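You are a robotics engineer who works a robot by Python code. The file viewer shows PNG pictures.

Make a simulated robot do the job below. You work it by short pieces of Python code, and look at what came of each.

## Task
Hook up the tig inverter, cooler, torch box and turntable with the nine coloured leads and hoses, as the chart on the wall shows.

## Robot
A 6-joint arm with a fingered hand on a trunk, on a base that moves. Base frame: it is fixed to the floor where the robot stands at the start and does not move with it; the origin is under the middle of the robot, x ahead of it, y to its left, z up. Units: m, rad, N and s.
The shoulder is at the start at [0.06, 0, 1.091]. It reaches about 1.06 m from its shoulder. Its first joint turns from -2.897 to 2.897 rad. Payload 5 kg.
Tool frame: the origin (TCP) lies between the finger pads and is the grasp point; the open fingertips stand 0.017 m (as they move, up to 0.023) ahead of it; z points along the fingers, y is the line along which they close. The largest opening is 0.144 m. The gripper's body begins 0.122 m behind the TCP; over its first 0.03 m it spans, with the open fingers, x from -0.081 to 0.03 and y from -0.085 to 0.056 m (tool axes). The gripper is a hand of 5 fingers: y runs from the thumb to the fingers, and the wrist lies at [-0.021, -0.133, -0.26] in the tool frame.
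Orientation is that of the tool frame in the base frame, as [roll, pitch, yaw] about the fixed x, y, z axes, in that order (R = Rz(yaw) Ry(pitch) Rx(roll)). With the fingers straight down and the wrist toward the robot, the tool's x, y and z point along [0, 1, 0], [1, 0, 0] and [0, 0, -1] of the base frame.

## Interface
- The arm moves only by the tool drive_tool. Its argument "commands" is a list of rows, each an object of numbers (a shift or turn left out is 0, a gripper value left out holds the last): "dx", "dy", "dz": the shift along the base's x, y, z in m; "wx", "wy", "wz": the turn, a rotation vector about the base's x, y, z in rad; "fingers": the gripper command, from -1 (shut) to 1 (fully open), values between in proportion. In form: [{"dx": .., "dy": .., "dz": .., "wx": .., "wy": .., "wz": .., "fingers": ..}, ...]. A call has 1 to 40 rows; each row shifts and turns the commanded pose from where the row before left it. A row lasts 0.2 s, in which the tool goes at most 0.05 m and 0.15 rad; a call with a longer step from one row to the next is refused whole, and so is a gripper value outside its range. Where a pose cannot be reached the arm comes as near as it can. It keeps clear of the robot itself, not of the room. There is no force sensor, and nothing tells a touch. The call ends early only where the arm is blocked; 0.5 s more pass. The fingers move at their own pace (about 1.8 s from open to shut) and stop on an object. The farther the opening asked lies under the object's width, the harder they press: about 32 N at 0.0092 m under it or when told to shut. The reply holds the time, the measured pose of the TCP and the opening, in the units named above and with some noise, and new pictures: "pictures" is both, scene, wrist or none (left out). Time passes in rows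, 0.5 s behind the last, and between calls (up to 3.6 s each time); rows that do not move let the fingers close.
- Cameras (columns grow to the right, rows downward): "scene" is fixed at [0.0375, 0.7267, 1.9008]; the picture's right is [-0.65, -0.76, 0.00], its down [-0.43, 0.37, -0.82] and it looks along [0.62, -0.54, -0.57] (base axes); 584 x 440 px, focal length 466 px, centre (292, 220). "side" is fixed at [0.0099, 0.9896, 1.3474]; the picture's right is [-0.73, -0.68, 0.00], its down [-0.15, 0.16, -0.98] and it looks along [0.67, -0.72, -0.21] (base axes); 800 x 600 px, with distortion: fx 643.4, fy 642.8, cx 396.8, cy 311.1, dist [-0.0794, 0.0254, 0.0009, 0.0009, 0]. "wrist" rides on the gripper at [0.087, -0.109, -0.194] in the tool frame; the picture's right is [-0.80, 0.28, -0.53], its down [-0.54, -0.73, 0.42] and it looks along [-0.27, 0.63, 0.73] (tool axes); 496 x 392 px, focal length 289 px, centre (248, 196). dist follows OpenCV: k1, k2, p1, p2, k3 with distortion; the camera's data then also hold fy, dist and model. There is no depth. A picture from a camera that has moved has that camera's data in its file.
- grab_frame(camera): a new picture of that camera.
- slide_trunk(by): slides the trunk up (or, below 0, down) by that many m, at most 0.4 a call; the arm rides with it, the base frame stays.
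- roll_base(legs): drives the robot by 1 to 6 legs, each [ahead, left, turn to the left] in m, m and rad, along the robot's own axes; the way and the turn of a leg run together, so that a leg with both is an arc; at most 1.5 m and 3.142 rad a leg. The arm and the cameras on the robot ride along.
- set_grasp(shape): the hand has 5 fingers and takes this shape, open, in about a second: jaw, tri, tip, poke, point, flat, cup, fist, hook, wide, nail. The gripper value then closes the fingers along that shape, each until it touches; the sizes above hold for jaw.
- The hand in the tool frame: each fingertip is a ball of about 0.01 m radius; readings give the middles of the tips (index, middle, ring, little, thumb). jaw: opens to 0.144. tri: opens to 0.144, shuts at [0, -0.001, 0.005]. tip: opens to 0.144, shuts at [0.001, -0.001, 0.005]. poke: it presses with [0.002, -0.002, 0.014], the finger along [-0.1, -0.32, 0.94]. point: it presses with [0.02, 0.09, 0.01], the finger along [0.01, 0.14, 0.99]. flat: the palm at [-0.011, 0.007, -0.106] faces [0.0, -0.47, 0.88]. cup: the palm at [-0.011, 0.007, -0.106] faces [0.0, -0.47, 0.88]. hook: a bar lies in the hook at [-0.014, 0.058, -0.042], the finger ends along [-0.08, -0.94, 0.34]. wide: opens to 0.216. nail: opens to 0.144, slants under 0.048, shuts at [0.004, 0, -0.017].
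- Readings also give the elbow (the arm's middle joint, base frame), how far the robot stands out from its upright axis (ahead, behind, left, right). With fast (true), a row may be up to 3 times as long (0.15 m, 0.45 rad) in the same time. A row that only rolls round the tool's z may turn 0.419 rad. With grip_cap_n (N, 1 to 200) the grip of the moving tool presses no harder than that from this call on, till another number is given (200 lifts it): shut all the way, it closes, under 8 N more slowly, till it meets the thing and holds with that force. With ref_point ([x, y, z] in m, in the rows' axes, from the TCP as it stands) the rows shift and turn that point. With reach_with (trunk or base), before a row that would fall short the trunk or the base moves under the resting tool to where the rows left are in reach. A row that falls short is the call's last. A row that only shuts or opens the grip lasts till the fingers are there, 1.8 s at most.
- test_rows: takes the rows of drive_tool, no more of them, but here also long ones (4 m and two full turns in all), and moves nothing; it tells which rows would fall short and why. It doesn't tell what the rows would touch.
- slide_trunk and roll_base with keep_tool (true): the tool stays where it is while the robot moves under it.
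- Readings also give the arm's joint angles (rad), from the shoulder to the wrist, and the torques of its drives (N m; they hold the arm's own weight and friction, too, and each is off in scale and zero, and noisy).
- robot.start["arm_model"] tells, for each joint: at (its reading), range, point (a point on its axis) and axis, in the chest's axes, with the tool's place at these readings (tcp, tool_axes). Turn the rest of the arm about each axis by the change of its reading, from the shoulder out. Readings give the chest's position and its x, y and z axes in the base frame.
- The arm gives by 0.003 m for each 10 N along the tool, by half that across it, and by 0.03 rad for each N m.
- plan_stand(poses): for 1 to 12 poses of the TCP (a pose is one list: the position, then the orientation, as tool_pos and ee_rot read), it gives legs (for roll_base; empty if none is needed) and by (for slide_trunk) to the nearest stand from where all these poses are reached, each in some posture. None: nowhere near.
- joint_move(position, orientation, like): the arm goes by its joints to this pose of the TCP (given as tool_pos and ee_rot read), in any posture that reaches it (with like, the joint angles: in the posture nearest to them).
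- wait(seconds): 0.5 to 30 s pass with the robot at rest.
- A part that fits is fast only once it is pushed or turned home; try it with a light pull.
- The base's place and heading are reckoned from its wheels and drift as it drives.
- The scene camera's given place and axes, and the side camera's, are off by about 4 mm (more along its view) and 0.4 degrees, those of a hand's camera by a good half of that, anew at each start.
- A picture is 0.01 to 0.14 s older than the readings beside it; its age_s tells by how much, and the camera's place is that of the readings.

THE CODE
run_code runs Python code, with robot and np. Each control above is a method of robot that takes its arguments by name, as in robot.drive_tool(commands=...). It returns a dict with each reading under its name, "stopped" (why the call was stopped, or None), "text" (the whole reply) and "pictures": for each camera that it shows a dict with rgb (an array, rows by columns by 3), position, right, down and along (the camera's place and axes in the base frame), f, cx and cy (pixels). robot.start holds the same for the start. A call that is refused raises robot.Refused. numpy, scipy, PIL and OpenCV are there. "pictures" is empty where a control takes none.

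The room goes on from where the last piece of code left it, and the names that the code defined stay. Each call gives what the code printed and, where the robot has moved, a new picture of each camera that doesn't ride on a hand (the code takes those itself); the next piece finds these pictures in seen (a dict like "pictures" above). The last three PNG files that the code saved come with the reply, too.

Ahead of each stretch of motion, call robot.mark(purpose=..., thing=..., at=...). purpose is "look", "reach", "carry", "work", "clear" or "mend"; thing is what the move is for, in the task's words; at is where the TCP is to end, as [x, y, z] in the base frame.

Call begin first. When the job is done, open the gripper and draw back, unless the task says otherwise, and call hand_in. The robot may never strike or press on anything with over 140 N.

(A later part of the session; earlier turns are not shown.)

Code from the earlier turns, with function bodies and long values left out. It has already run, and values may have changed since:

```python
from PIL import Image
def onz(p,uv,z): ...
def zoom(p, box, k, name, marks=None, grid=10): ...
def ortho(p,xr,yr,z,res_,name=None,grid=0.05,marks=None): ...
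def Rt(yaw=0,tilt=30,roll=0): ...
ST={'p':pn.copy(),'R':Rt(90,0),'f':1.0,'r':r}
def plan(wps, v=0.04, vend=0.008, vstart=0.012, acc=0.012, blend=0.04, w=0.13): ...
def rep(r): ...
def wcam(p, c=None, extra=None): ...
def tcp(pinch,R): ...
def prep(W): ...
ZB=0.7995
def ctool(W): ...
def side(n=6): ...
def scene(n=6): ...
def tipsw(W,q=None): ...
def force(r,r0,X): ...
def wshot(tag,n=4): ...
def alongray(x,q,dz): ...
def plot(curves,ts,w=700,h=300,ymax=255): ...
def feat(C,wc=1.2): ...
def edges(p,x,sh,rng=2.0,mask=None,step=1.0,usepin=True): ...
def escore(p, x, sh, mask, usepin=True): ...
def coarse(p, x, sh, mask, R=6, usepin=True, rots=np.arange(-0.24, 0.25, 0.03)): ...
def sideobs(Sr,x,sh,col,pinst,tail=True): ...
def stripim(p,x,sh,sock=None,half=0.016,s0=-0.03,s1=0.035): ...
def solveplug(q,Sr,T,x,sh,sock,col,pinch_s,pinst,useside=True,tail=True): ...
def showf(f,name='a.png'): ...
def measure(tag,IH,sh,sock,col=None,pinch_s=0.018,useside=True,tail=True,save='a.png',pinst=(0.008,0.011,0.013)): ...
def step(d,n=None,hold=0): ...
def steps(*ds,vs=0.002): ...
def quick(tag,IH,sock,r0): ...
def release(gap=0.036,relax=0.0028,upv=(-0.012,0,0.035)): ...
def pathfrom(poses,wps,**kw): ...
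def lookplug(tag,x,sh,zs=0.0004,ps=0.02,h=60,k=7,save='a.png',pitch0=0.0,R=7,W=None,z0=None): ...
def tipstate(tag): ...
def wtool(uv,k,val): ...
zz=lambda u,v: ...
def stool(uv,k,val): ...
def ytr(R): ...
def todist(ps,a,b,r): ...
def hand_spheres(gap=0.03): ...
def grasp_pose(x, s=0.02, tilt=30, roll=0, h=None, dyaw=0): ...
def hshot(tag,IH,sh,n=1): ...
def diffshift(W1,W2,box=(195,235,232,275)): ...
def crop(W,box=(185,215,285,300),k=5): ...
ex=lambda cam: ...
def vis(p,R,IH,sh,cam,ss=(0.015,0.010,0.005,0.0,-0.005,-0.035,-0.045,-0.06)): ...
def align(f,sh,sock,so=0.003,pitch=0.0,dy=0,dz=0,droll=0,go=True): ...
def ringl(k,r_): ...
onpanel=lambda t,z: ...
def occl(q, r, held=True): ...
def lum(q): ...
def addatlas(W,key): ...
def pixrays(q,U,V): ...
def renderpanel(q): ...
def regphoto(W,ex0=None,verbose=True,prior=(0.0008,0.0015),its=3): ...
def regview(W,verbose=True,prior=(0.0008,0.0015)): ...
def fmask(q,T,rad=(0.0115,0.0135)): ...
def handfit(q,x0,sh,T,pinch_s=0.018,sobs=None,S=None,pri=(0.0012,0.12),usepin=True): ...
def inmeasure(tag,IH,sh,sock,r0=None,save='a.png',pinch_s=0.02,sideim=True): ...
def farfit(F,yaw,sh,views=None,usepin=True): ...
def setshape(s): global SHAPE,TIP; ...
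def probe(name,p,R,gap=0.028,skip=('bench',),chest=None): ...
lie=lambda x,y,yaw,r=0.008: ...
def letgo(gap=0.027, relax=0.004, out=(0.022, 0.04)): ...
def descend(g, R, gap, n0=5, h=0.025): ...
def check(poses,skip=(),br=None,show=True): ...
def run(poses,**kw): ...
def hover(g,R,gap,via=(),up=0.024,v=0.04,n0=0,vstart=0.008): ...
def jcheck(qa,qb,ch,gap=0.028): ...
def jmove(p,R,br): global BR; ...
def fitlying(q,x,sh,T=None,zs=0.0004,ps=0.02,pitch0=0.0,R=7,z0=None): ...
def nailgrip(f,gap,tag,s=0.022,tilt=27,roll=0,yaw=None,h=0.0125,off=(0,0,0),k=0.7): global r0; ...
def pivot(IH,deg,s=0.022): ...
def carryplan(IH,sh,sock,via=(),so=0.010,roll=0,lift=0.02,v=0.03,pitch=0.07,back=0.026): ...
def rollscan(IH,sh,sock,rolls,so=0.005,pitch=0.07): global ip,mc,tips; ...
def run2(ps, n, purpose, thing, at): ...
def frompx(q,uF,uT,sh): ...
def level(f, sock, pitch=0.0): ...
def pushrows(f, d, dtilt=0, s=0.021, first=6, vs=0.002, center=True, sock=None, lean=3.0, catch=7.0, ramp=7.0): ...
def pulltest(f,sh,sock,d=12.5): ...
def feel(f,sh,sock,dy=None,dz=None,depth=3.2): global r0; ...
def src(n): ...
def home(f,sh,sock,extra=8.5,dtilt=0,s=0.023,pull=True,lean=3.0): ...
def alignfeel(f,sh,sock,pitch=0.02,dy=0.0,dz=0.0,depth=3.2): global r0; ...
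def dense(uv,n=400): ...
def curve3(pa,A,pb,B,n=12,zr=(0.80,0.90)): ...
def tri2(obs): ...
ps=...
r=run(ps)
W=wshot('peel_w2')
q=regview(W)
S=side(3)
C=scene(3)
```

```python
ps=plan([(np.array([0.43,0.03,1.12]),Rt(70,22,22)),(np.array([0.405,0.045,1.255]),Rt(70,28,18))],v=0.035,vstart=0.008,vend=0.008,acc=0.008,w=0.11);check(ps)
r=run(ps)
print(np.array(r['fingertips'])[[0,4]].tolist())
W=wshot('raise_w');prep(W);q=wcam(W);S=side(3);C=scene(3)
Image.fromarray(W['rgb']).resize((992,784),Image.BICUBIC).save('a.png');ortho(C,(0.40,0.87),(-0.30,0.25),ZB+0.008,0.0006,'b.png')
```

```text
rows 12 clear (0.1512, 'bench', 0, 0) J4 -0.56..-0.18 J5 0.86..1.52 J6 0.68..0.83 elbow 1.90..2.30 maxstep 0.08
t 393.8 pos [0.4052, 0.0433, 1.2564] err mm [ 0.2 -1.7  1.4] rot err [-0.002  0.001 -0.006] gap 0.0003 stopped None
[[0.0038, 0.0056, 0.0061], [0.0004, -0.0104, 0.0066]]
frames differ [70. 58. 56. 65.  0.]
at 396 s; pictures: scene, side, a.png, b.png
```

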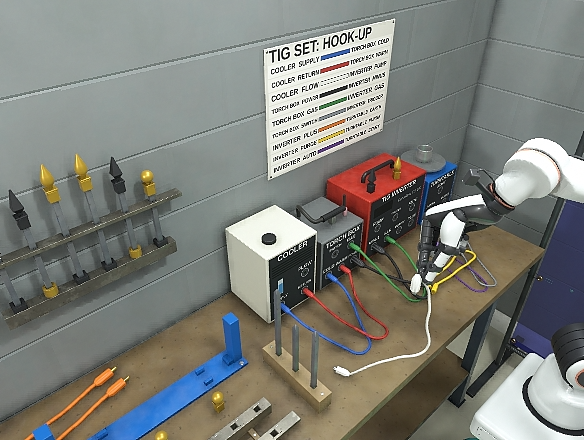

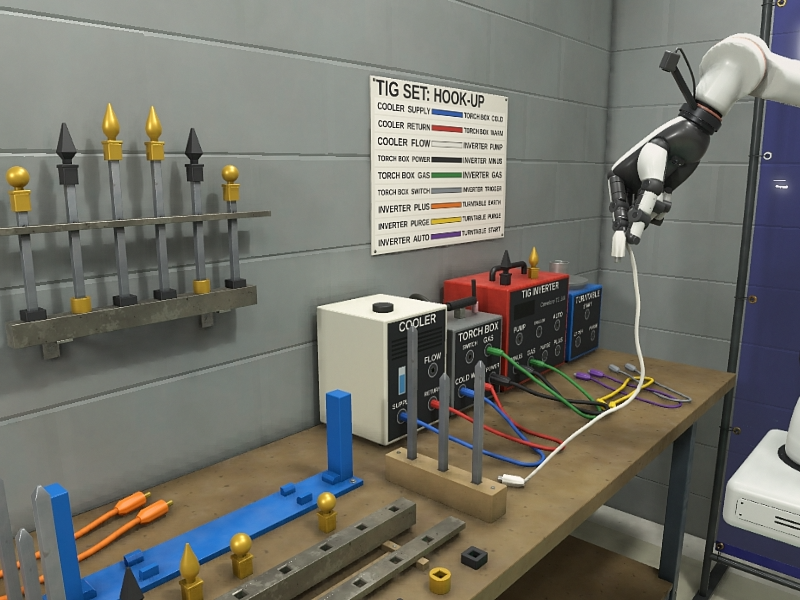

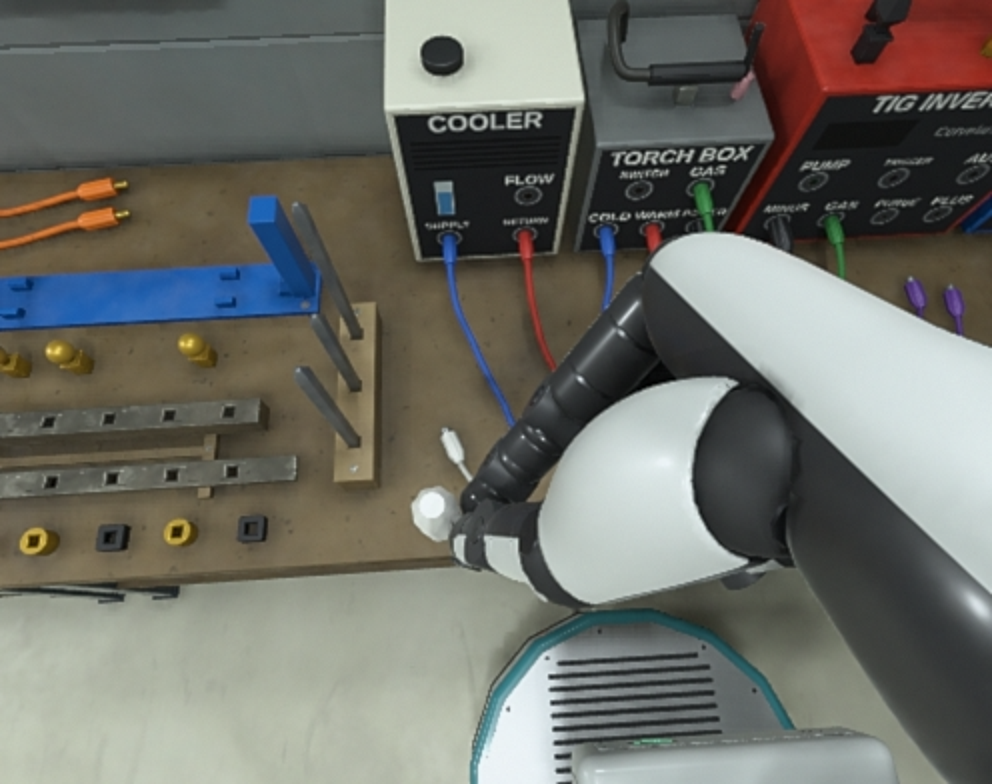

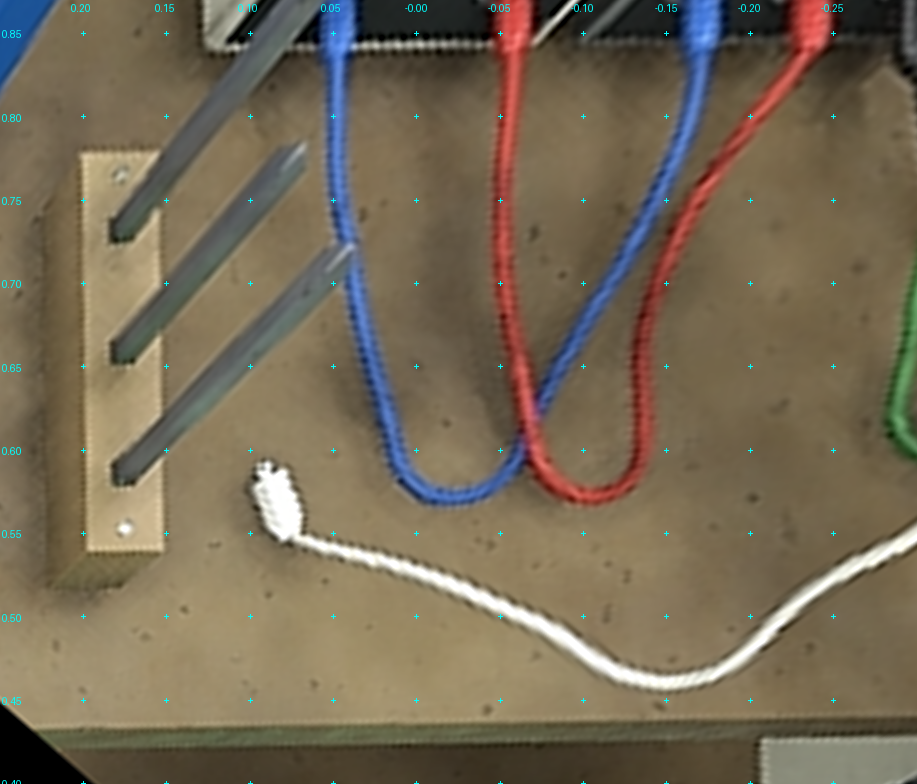

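```python
S=side(4);zoom(S,(595,200,675,290),10,'a.png');W=wshot('raise_w2');zoom(W,(180,220,290,310),8,'b.png')
for nm,p,R_ in[('lay',(0.495,-0.39,0.83),Rt(-70,15,10)),('lay',(0.495,-0.39,0.83),Rt(-50,15,15)),('pick',(0.5,-0.42,0.797),Rt(-70,25,0)),('pick',(0.5,-0.42,0.797),Rt(-50,25,0)),('pick',(0.5,-0.42,0.797),Rt(-20,25,0)),('w1',(0.565,0.081,0.797),Rt(18,25,0)),('w1',(0.555,0.075,0.797),Rt(45,25,0)),('w1',(0.55,0.07,0.797),Rt(80,25,0))]:probe(nm,np.array(p),R_)
```

```text
lay [ 0.495 -0.39   0.83 ] [-70.  15.  10.] J1 0.28 el 2.15 J4 3.04 J5 -1.29 J6 0.27 (0.2426, 'inv', 62) | J1 0.28 el 2.15 J4 -0.82 J5 1.29 J6 2.70 (0.2426, 'inv', 62)
lay [ 0.495 -0.39   0.83 ] [-50.  15.  15.] J1 0.14 el 2.33 J4 2.82 J5 -1.01 J6 -0.05 (0.2669, 'inv', 64) | J1 0.14 el 2.33 J4 -0.86 J5 1.01 J6 2.55 (0.2669, 'inv', 64)
pick [ 0.5   -0.42   0.797] [-70.  25.  -0.] J1 0.50 el 2.06 J4 2.89 J5 -1.40 J6 0.56 (0.2036, 'tbox', 62) | J1 0.50 el 2.06 J4 -1.04 J5 1.40 J6 2.90 (0.2036, 'tbox', 62)
pick [ 0.5   -0.42   0.797] [-50.  25.  -0.] J1 0.39 el 2.26 J4 2.57 J5 -1.18 J6 0.42 (0.2398, 'inv', 64) | J1 0.39 el 2.26 J4 -1.21 J5 1.18 J6 2.91 (0.2398, 'inv', 64)
pick [ 0.5   -0.42   0.797] [-20.  25.   0.] J1 0.22 el 2.54 J4 1.94 J5 -0.86 J6 0.32 (0.2894, 'tbox', 64) | J1 0.22 el 2.54 J4 -1.65 J5 0.86 J6 3.01 (0.2894, 'tbox', 64)
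w1 [0.565 0.081 0.797] [18. 25. -0.] J1 0.52 el 2.02 J4 2.49 J5 -1.16 J6 0.23 (0.013, 'rod3', 63) | J1 0.52 el 2.02 J4 -1.28 J5 1.16 J6 2.74 (0.013, 'rod3', 63)
w1 [0.555 0.075 0.797] [45. 25.  0.] J1 0.36 el 2.30 J4 1.90 J5 -0.80 J6 0.14 (0.0713, 'block', 8) | J1 0.36 el 2.30 J4 -1.65 J5 0.80 J6 2.87 (0.0713, 'block', 8)
w1 [0.55  0.07  0.797] [80. 25.  0.] J1 0.26 el 2.47 J4 0.59 J5 -0.43 J6 0.50 (0.0887, 'block', 8) | J1 0.26 el 2.47 J4 -2.77 J5 0.43 J6 -2.86 (0.0887, 'block', 8)
at 396 s; pictures: a.png, b.png
```

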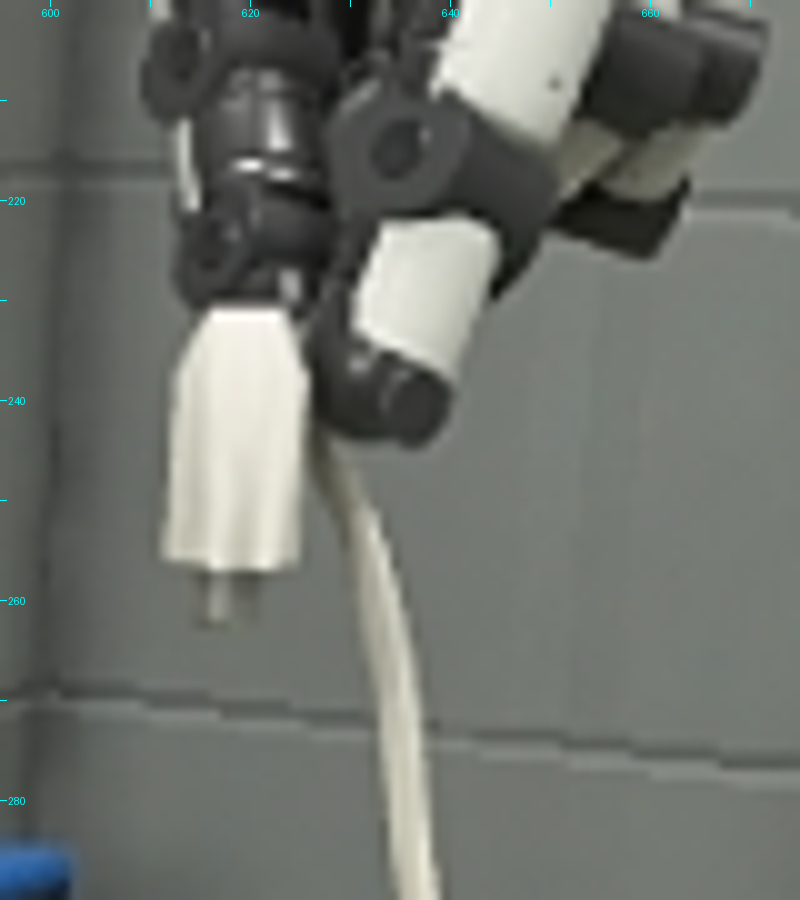

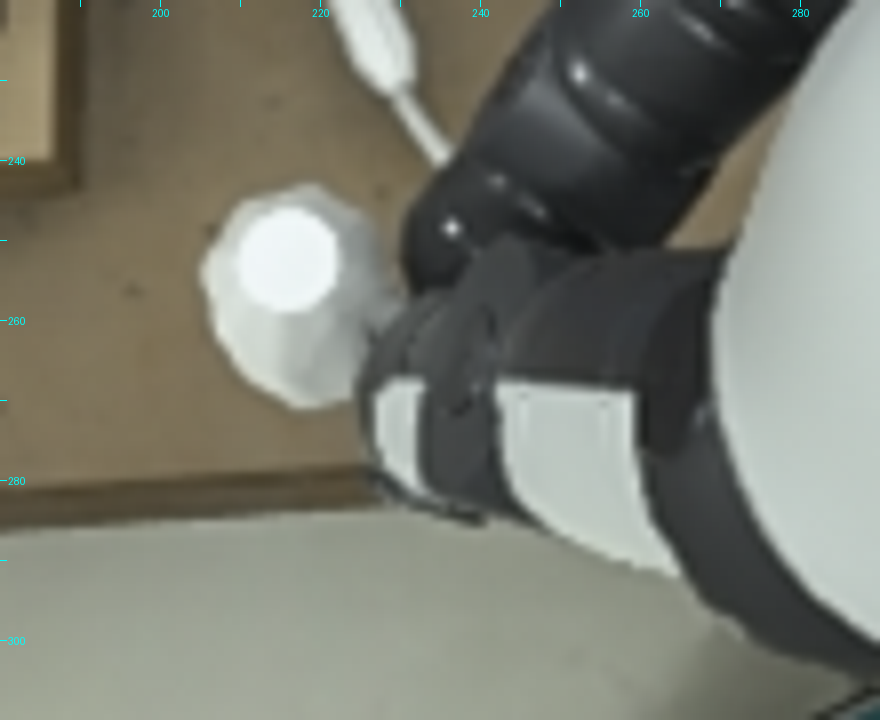

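```python
ps=plan([(np.array([0.50,0.0,1.23]),Rt(68,26,18)),(np.array([0.58,-0.14,1.12]),Rt(55,22,18)),(np.array([0.56,-0.29,0.98]),Rt(35,18,20)),(np.array([0.52,-0.375,0.885]),Rt(20,16,20))],v=0.028,vstart=0.005,vend=0.006,acc=0.005,w=0.08);check(ps)
robot.mark(purpose='carry',thing='white lead, laid out along the front of the bench',at=[0.5,-0.38,0.83])
r=run(ps)
print(np.array(r['fingertips'])[[0,4]].tolist())
W=wshot('lower_w');prep(W);q=wcam(W);S=side(3);C=scene(3)
Image.fromarray(W['rgb']).resize((992,784),Image.BICUBIC).save('a.png');ortho(C,(0.40,0.87),(-0.55,0.2),ZB+0.008,0.0007,'b.png')
```

```text
rows 27 clear (0.0669, 'bench', 0, 26) J4 -0.55..-0.21 J5 0.52..1.51 J6 0.51..0.84 elbow 1.87..2.41 maxstep 0.07
t 401.5 pos [0.5195, -0.3765, 0.8867] err mm [-0.5 -1.5  1.7] rot err [0.006 0.002 0.003] gap 0.0003 stopped None
[[0.0038, 0.0056, 0.0061], [-0.0011, -0.0075, 0.004]]
frames differ [31. 27. 23. 18.  0.]
at 403 s; pictures: scene, side, a.png, b.png
```

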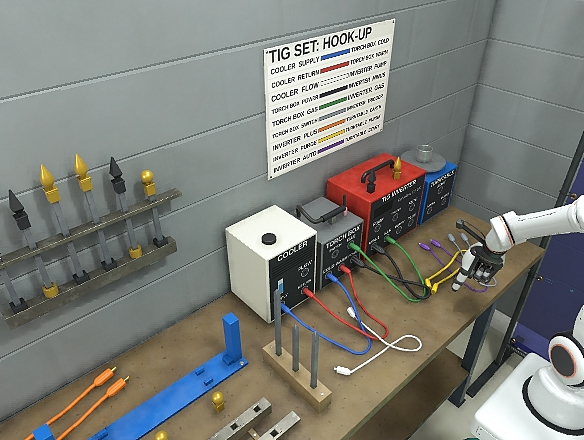

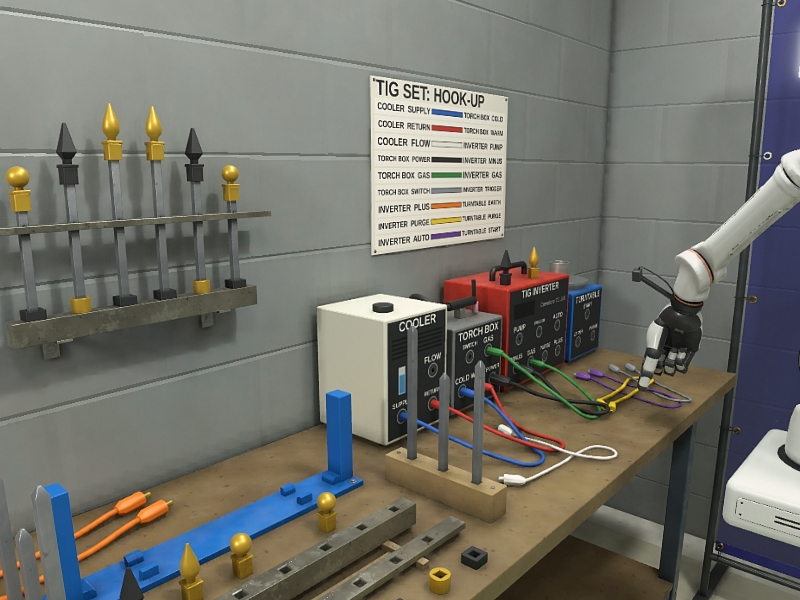

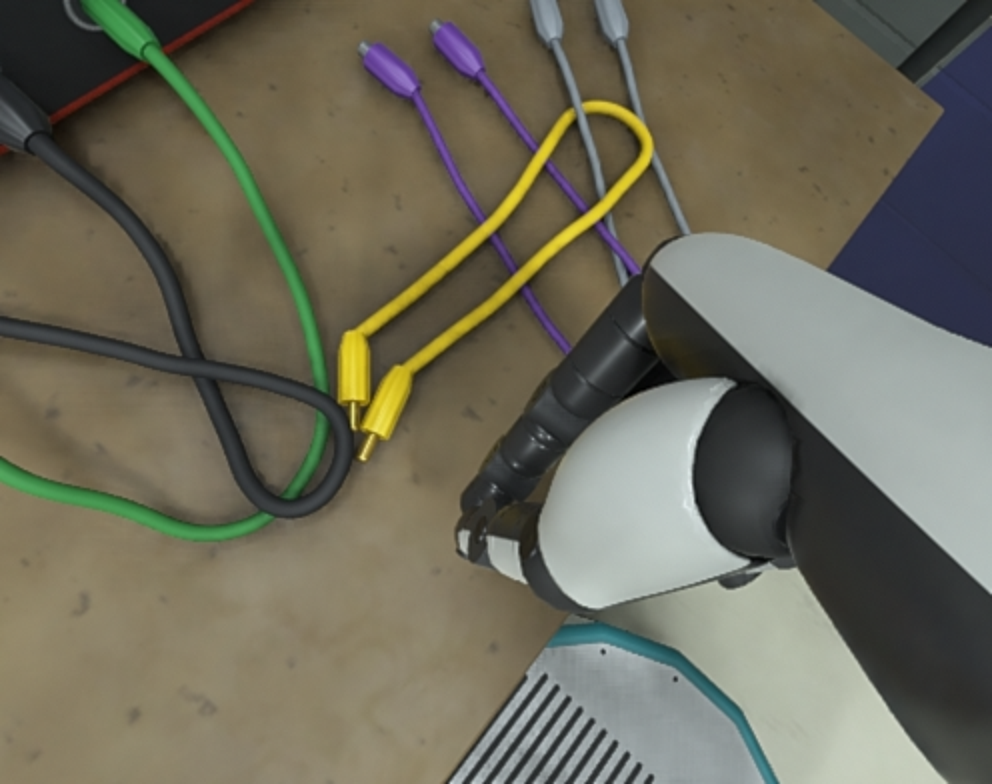

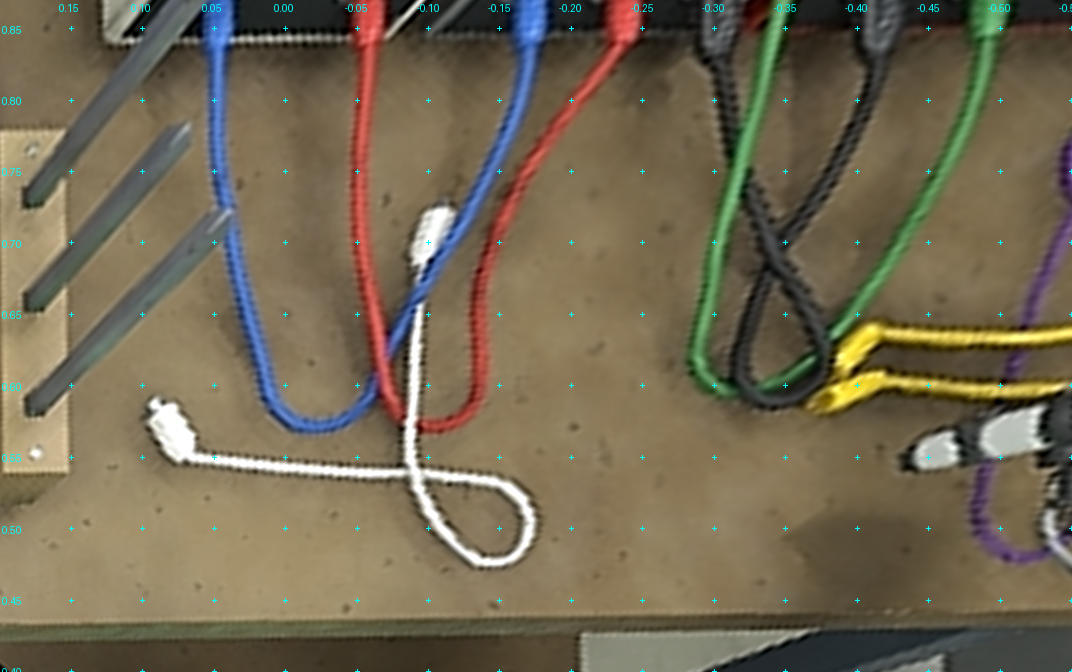

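```python
robot.mark(purpose='mend',thing='white lead, whose end slipped and lies under the blue hose',at=[0.557,-0.088,0.797])
r=robot.set_grasp(shape='nail');setshape('nail');ST['f']=1.0;rep(r)
R=Rt(0,18,0);g=tcp((0.557,-0.088,ZB+0.011),R)
ps=plan([(np.array([0.54,-0.2,0.88]),Rt(6,18,10),0.03),(g+[0,0,0.055],R,0.018),(g+[0,0,0.028],R,0.018,0.012)],vstart=0.008,vend=0.005,v=0.035);check(ps)
r=run(ps)
W=wshot('hov_w2d');prep(W);q=regview(W);S=side();C=scene()
Image.fromarray(W['rgb']).resize((992,784),Image.BICUBIC).save('a.png')
ortho(q,(0.46,0.76),(-0.25,0.05),ZB+0.007,0.00035,'b.png',grid=0.02)
```

```text
t 404.3 pos [0.5197, -0.3764, 0.8869] err mm [-0.3 -1.4  1.9] rot err [0.002 0.001 0.004] gap 0.1326 stopped None
rows 13 clear (0.0287, 'bench', 8, 12) J4 -1.15..-0.32 J5 0.51..1.25 J6 0.98..2.59 elbow 2.18..2.51 maxstep 0.33
t 407.8 pos [0.56, -0.0894, 0.824] err mm [ 1.2 -2.4  0.7] rot err [-0.002  0.001 -0.001] gap 0.0192 stopped None
photo reg n 374 ex [ 0.2  0.4 -0.3  0.3  0.3  0.4] corr 0.983
at 408 s; pictures: scene, side, a.png, b.png
```

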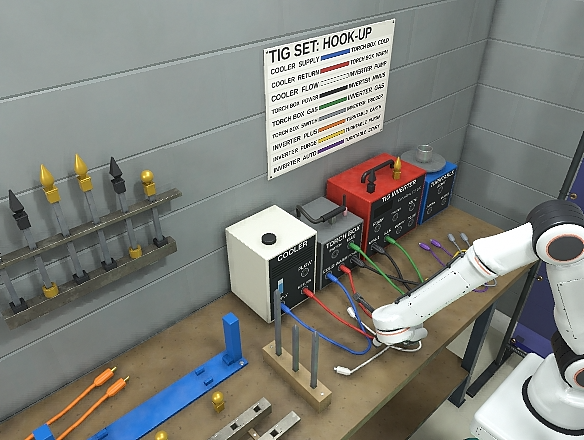

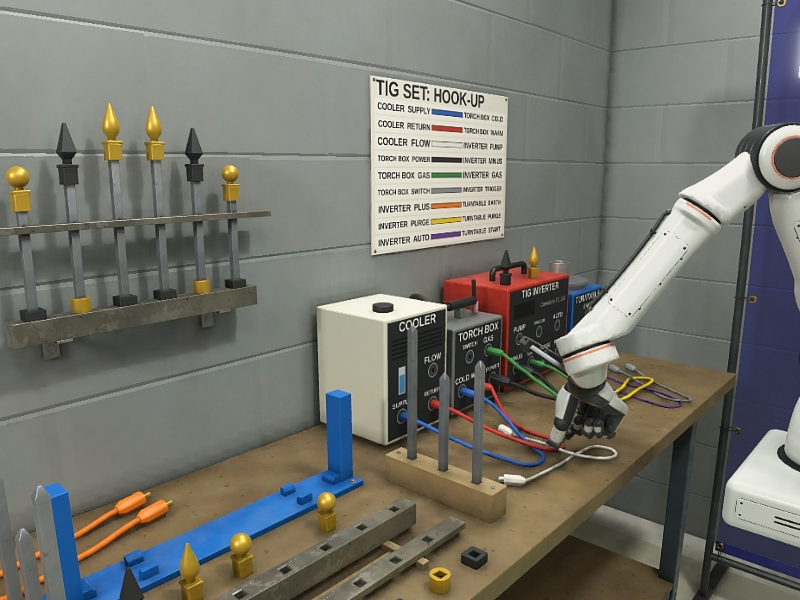

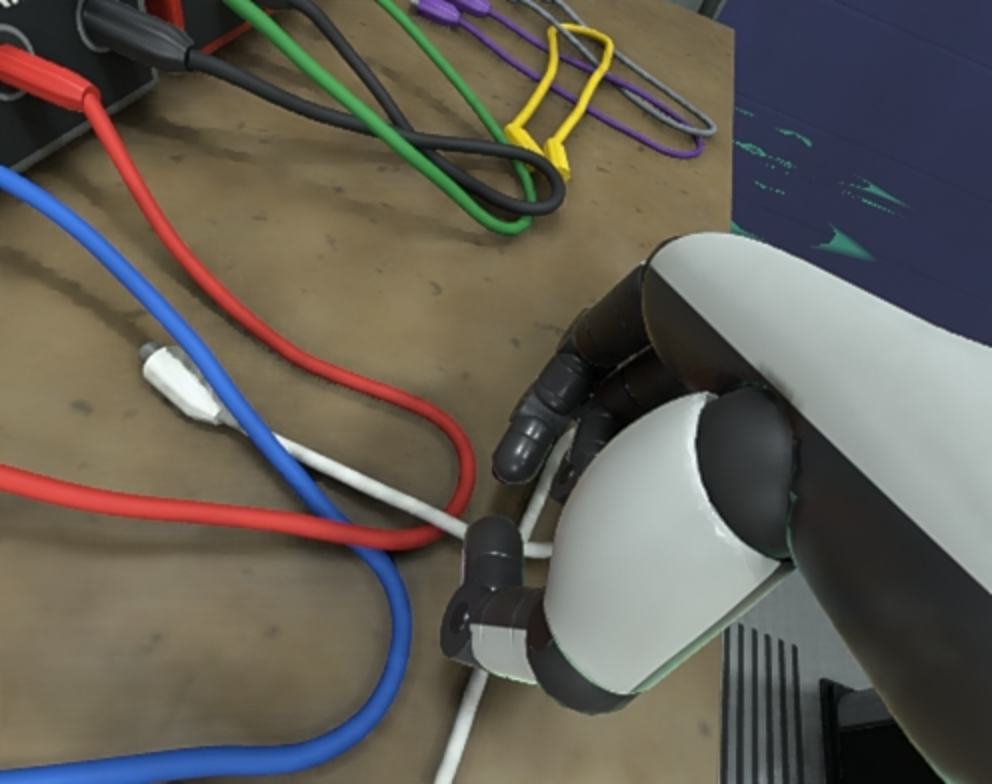

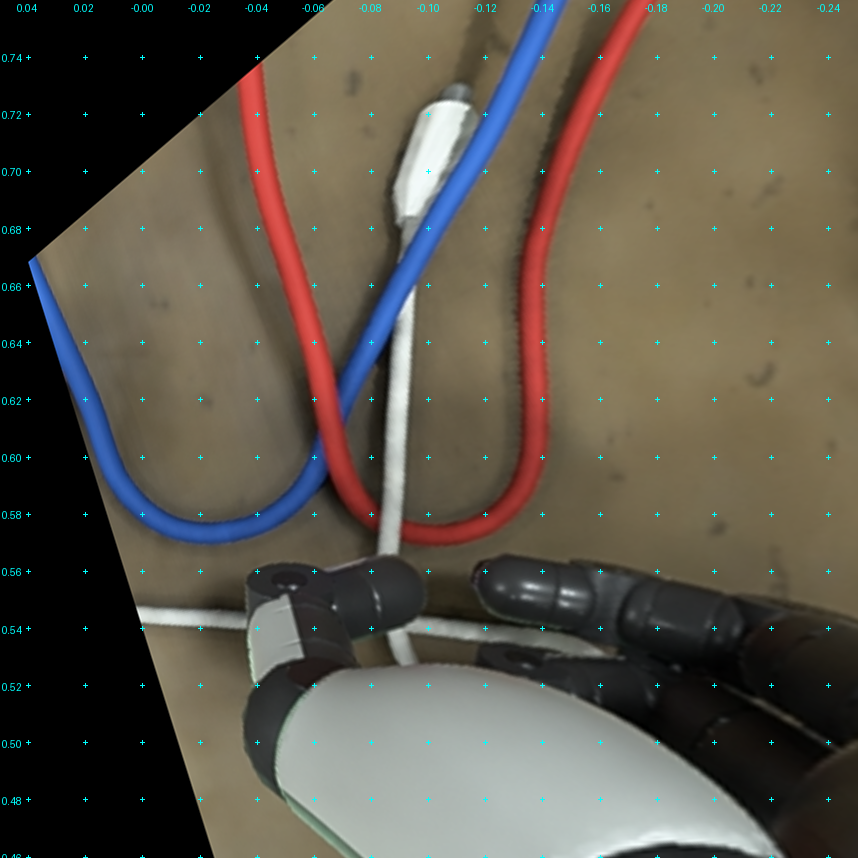

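```python
err=ctool(q)[0]-ST['p'];print(err)
R=Rt(0,18,0);g=tcp((0.558,-0.0845,ZB+0.0105),R)-err*0.6;r0=ST['r']
ps=plan([(g+[0,0,0.012],R,0.016),(g,R,0.016,0.005)],v=0.012,vstart=0.005,vend=0.003,blend=0.006);check(ps)
r=run(ps+[(g,R,-1.0)],grip_cap_n=7)
print(np.array(r['fingertips'])[[0,4]].tolist(),force(r,r0,g)[0])
W=wshot('grip_wd');prep(W);q=regview(W);T=tipsw(W,q);print((T-[0,0,ZB])*1e3)
zoom(W,(170,190,320,320),6,'a.png')
ps=plan([(ST['p']+[-0.004,0,0.012],None,None,0.006),(np.array([0.475,-0.115,0.83]),Rt(-20,14,8)),(np.array([0.47,-0.13,0.87]),Rt(-20,14,10))],v=0.016,vstart=0.004,vend=0.006,acc=0.006,w=0.11,blend=0.02);check(ps)
```

```text
[ 0.0012 -0.0014  0.0015]
rows 5 clear (-0.0007, 'bench', 8, 4) J4 -1.16..-1.16 J5 1.16..1.20 J6 2.61..2.66 elbow 2.17..2.17 maxstep 0.02
t 410.4 pos [0.5603, -0.0825, 0.7938] err mm [ 1.2  0.2 -0.1] rot err [-0.001  0.001  0.001] gap 0.0002 stopped None
[[0.0059, 0.0096, -0.0148], [0.0032, -0.0139, -0.017]] [0.5 0.3 0.8]
[[562.1307 -93.6453  10.9525]
 [558.9093 -70.1412  12.203 ]]
rows 12 clear (0.0045, 'bench', 8, 0) J4 -1.16..-0.87 J5 1.17..1.29 J6 2.54..2.65 elbow 2.17..2.35 maxstep 0.05
at 410 s; pictures: scene, side, a.png
```

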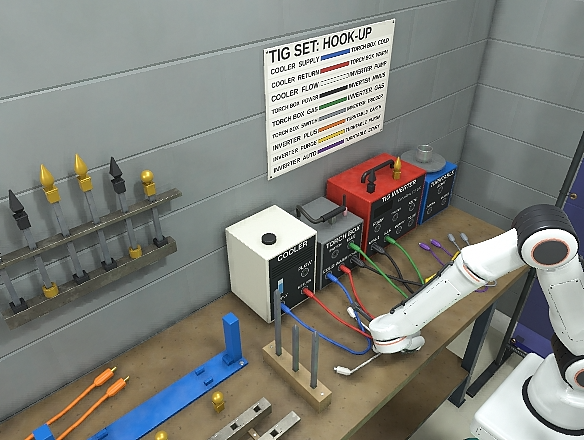

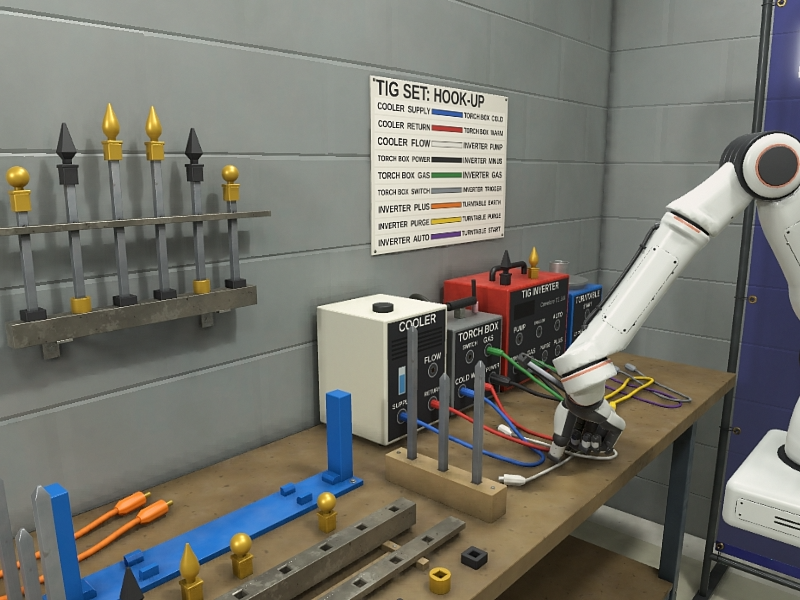

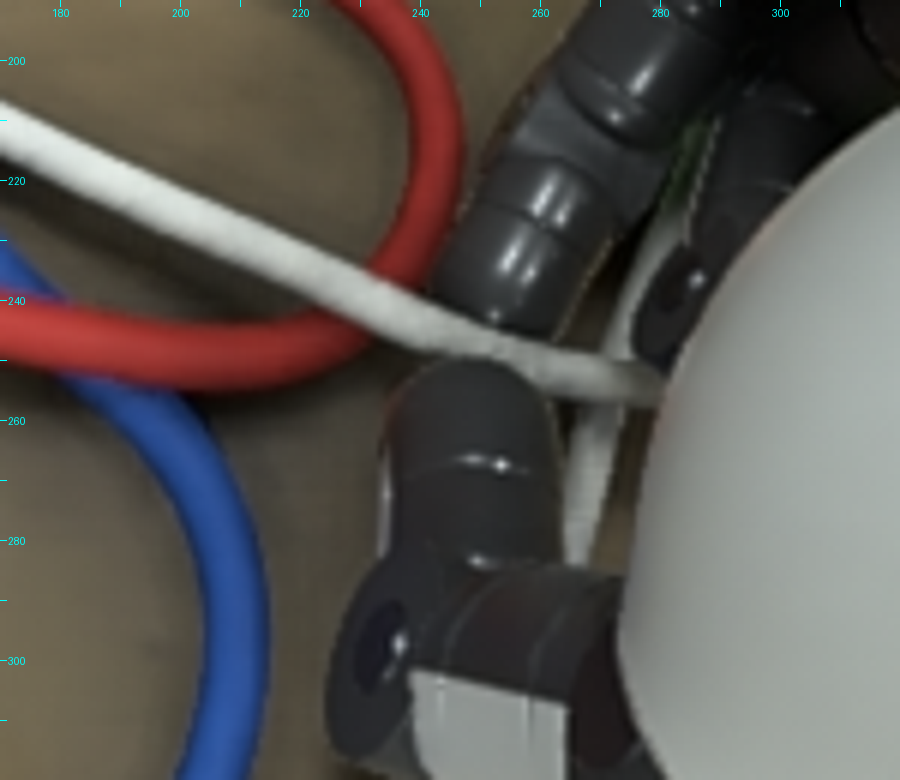

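```python
r=run(ps)
print(np.array(r['fingertips'])[[0,4]].tolist())
W=wshot('pull_wd');prep(W);q=wcam(W);S=side(3);C=scene(3)
Image.fromarray(W['rgb']).resize((992,784),Image.BICUBIC).save('a.png');zoom(S,(480,380,680,520),5,'b.png')
```

```text
t 413.3 pos [0.4698, -0.1327, 0.8703] err mm [-0.2 -2.7  0.3] rot err [-0.003 -0.002 -0.001] gap 0.0002 stopped None
[[0.0054, 0.0091, -0.0147], [0.0032, -0.0139, -0.017]]
at 413 s; pictures: scene, side, a.png, b.png
```

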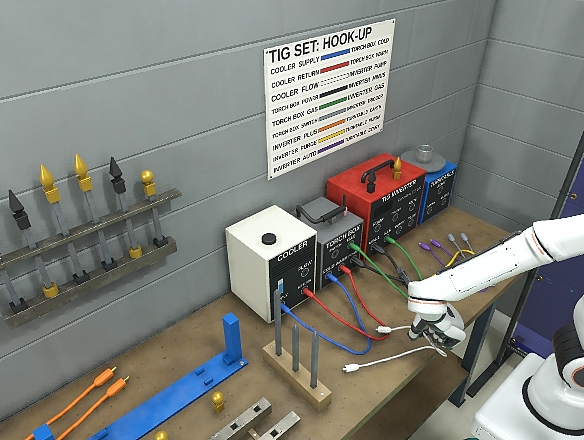

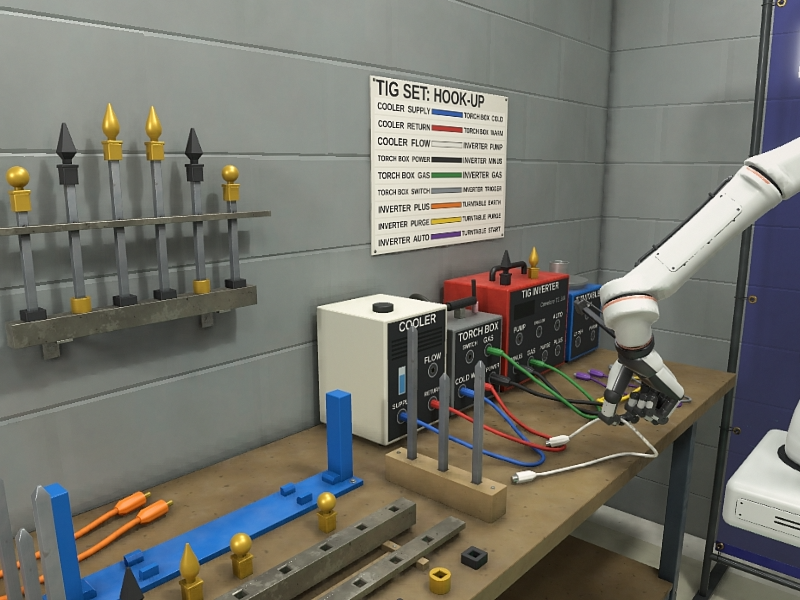

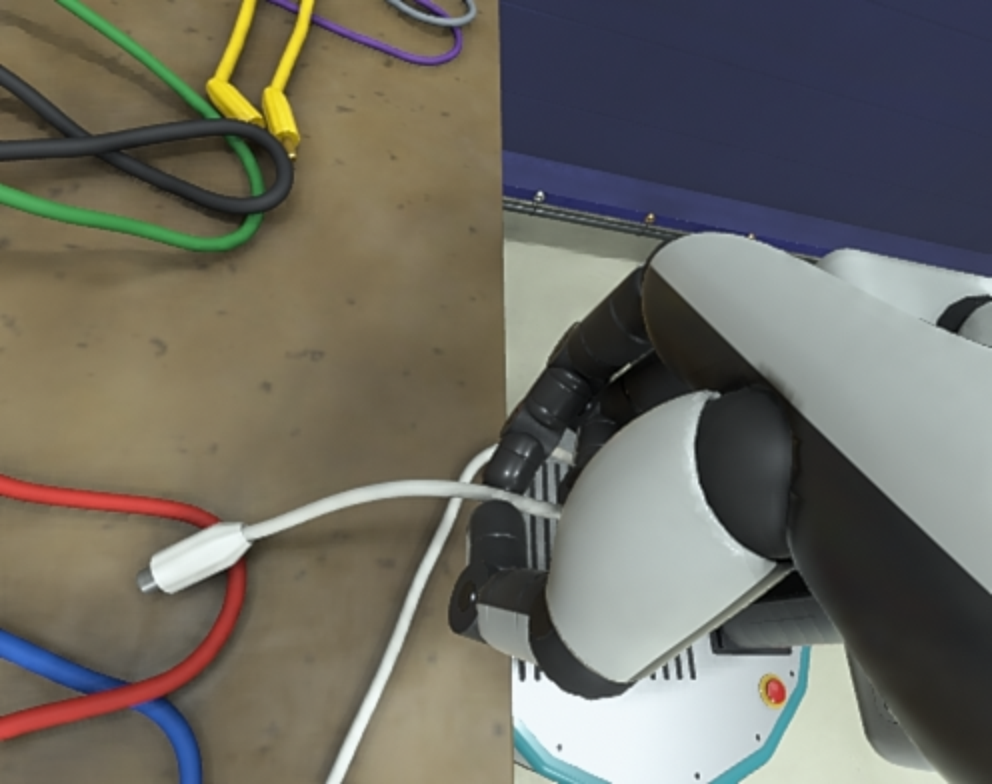

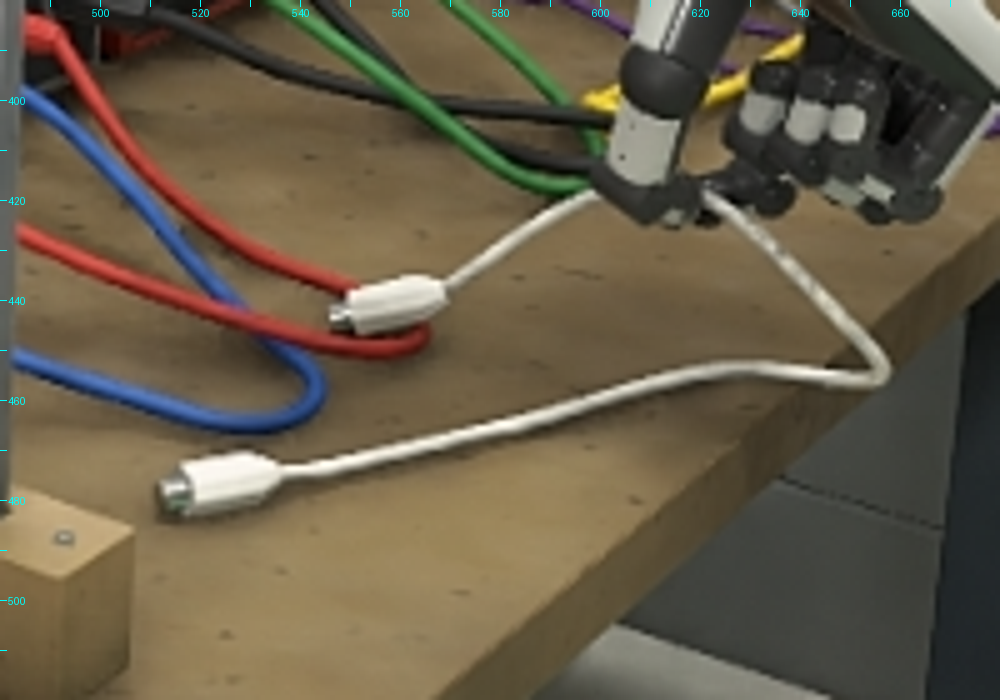

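```python
ps=plan([(np.array([0.50,-0.17,0.925]),Rt(-22,14,10)),(np.array([0.59,-0.235,0.93]),Rt(-25,14,10)),(np.array([0.595,-0.24,0.895]),Rt(-25,14,10)),(np.array([0.565,-0.24,0.84]),Rt(-22,14,6)),(np.array([0.545,-0.238,0.806]),Rt(-20,14,2)),(np.array([0.535,-0.237,0.798]),Rt(-20,14,0),None,0.006)],v=0.018,vstart=0.006,vend=0.004,acc=0.006,w=0.08,blend=0.02);check(ps)
robot.mark(purpose='carry',thing='white lead plug to a clear patch of bench',at=[0.535,-0.237,0.798])
r=run(ps)
print(np.array(r['fingertips'])[[0,4]].tolist())
W=wshot('laid_w');prep(W);q=wcam(W);S=side(3);C=scene(3)
Image.fromarray(W['rgb']).resize((992,784),Image.BICUBIC).save('a.png');zoom(S,(480,380,680,520),5,'b.png')
```

```text
rows 22 clear (0.0036, 'bench', 8, 21) J4 -1.10..-0.87 J5 1.16..1.41 J6 2.22..2.59 elbow 2.06..2.35 maxstep 0.05
t 418.0 pos [0.5368, -0.2399, 0.7975] err mm [ 1.8 -2.9 -0.5] rot err [-0.001 -0.004  0.   ] gap 0.0002 stopped None
[[0.0054, 0.0091, -0.0147], [0.0032, -0.0139, -0.017]]
at 418 s; pictures: scene, side, a.png, b.png
```

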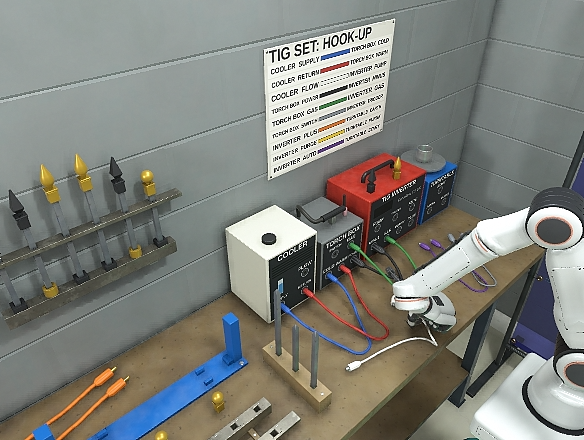

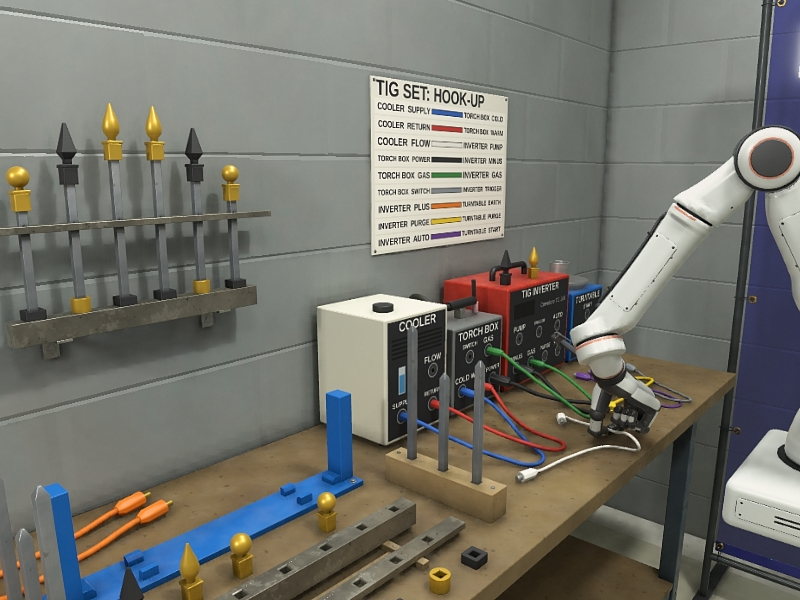

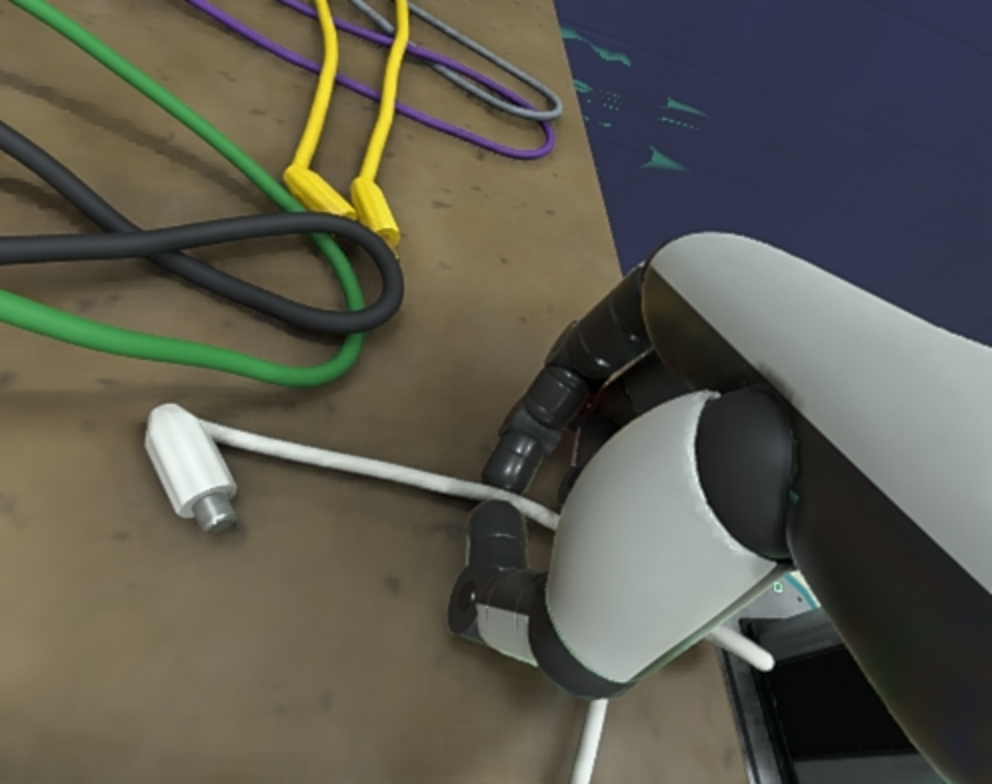

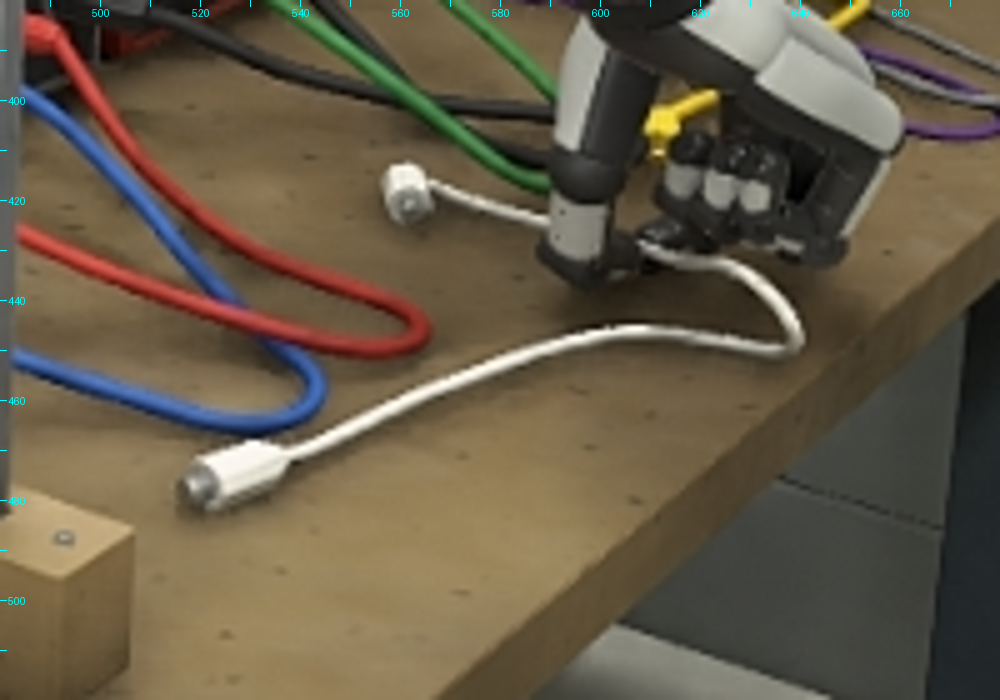

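```python
ps=plan([(np.array([0.505,-0.24,0.799]),Rt(-22,14,1)),(np.array([0.474,-0.228,0.796]),Rt(-24,14,1))],v=0.012,vstart=0.005,vend=0.004,acc=0.006,w=0.08,blend=0.02);check(ps)
r=run(ps)
W=wshot('laid_w2');prep(W);q=wcam(W);S=side(3);C=scene(3)
Image.fromarray(W['rgb']).resize((992,784),Image.BICUBIC).save('a.png');zoom(S,(480,380,700,520),5,'b.png')
```

```text
rows 7 clear (0.0018, 'bench', 8, 6) J4 -1.09..-1.02 J5 1.16..1.17 J6 2.60..2.70 elbow 2.27..2.39 maxstep 0.03
t 419.9 pos [0.4748, -0.2307, 0.7973] err mm [ 0.8 -2.7  1.3] rot err [-0.004 -0.005  0.003] gap 0.0002 stopped None
at 420 s; pictures: scene, side, a.png, b.png
```

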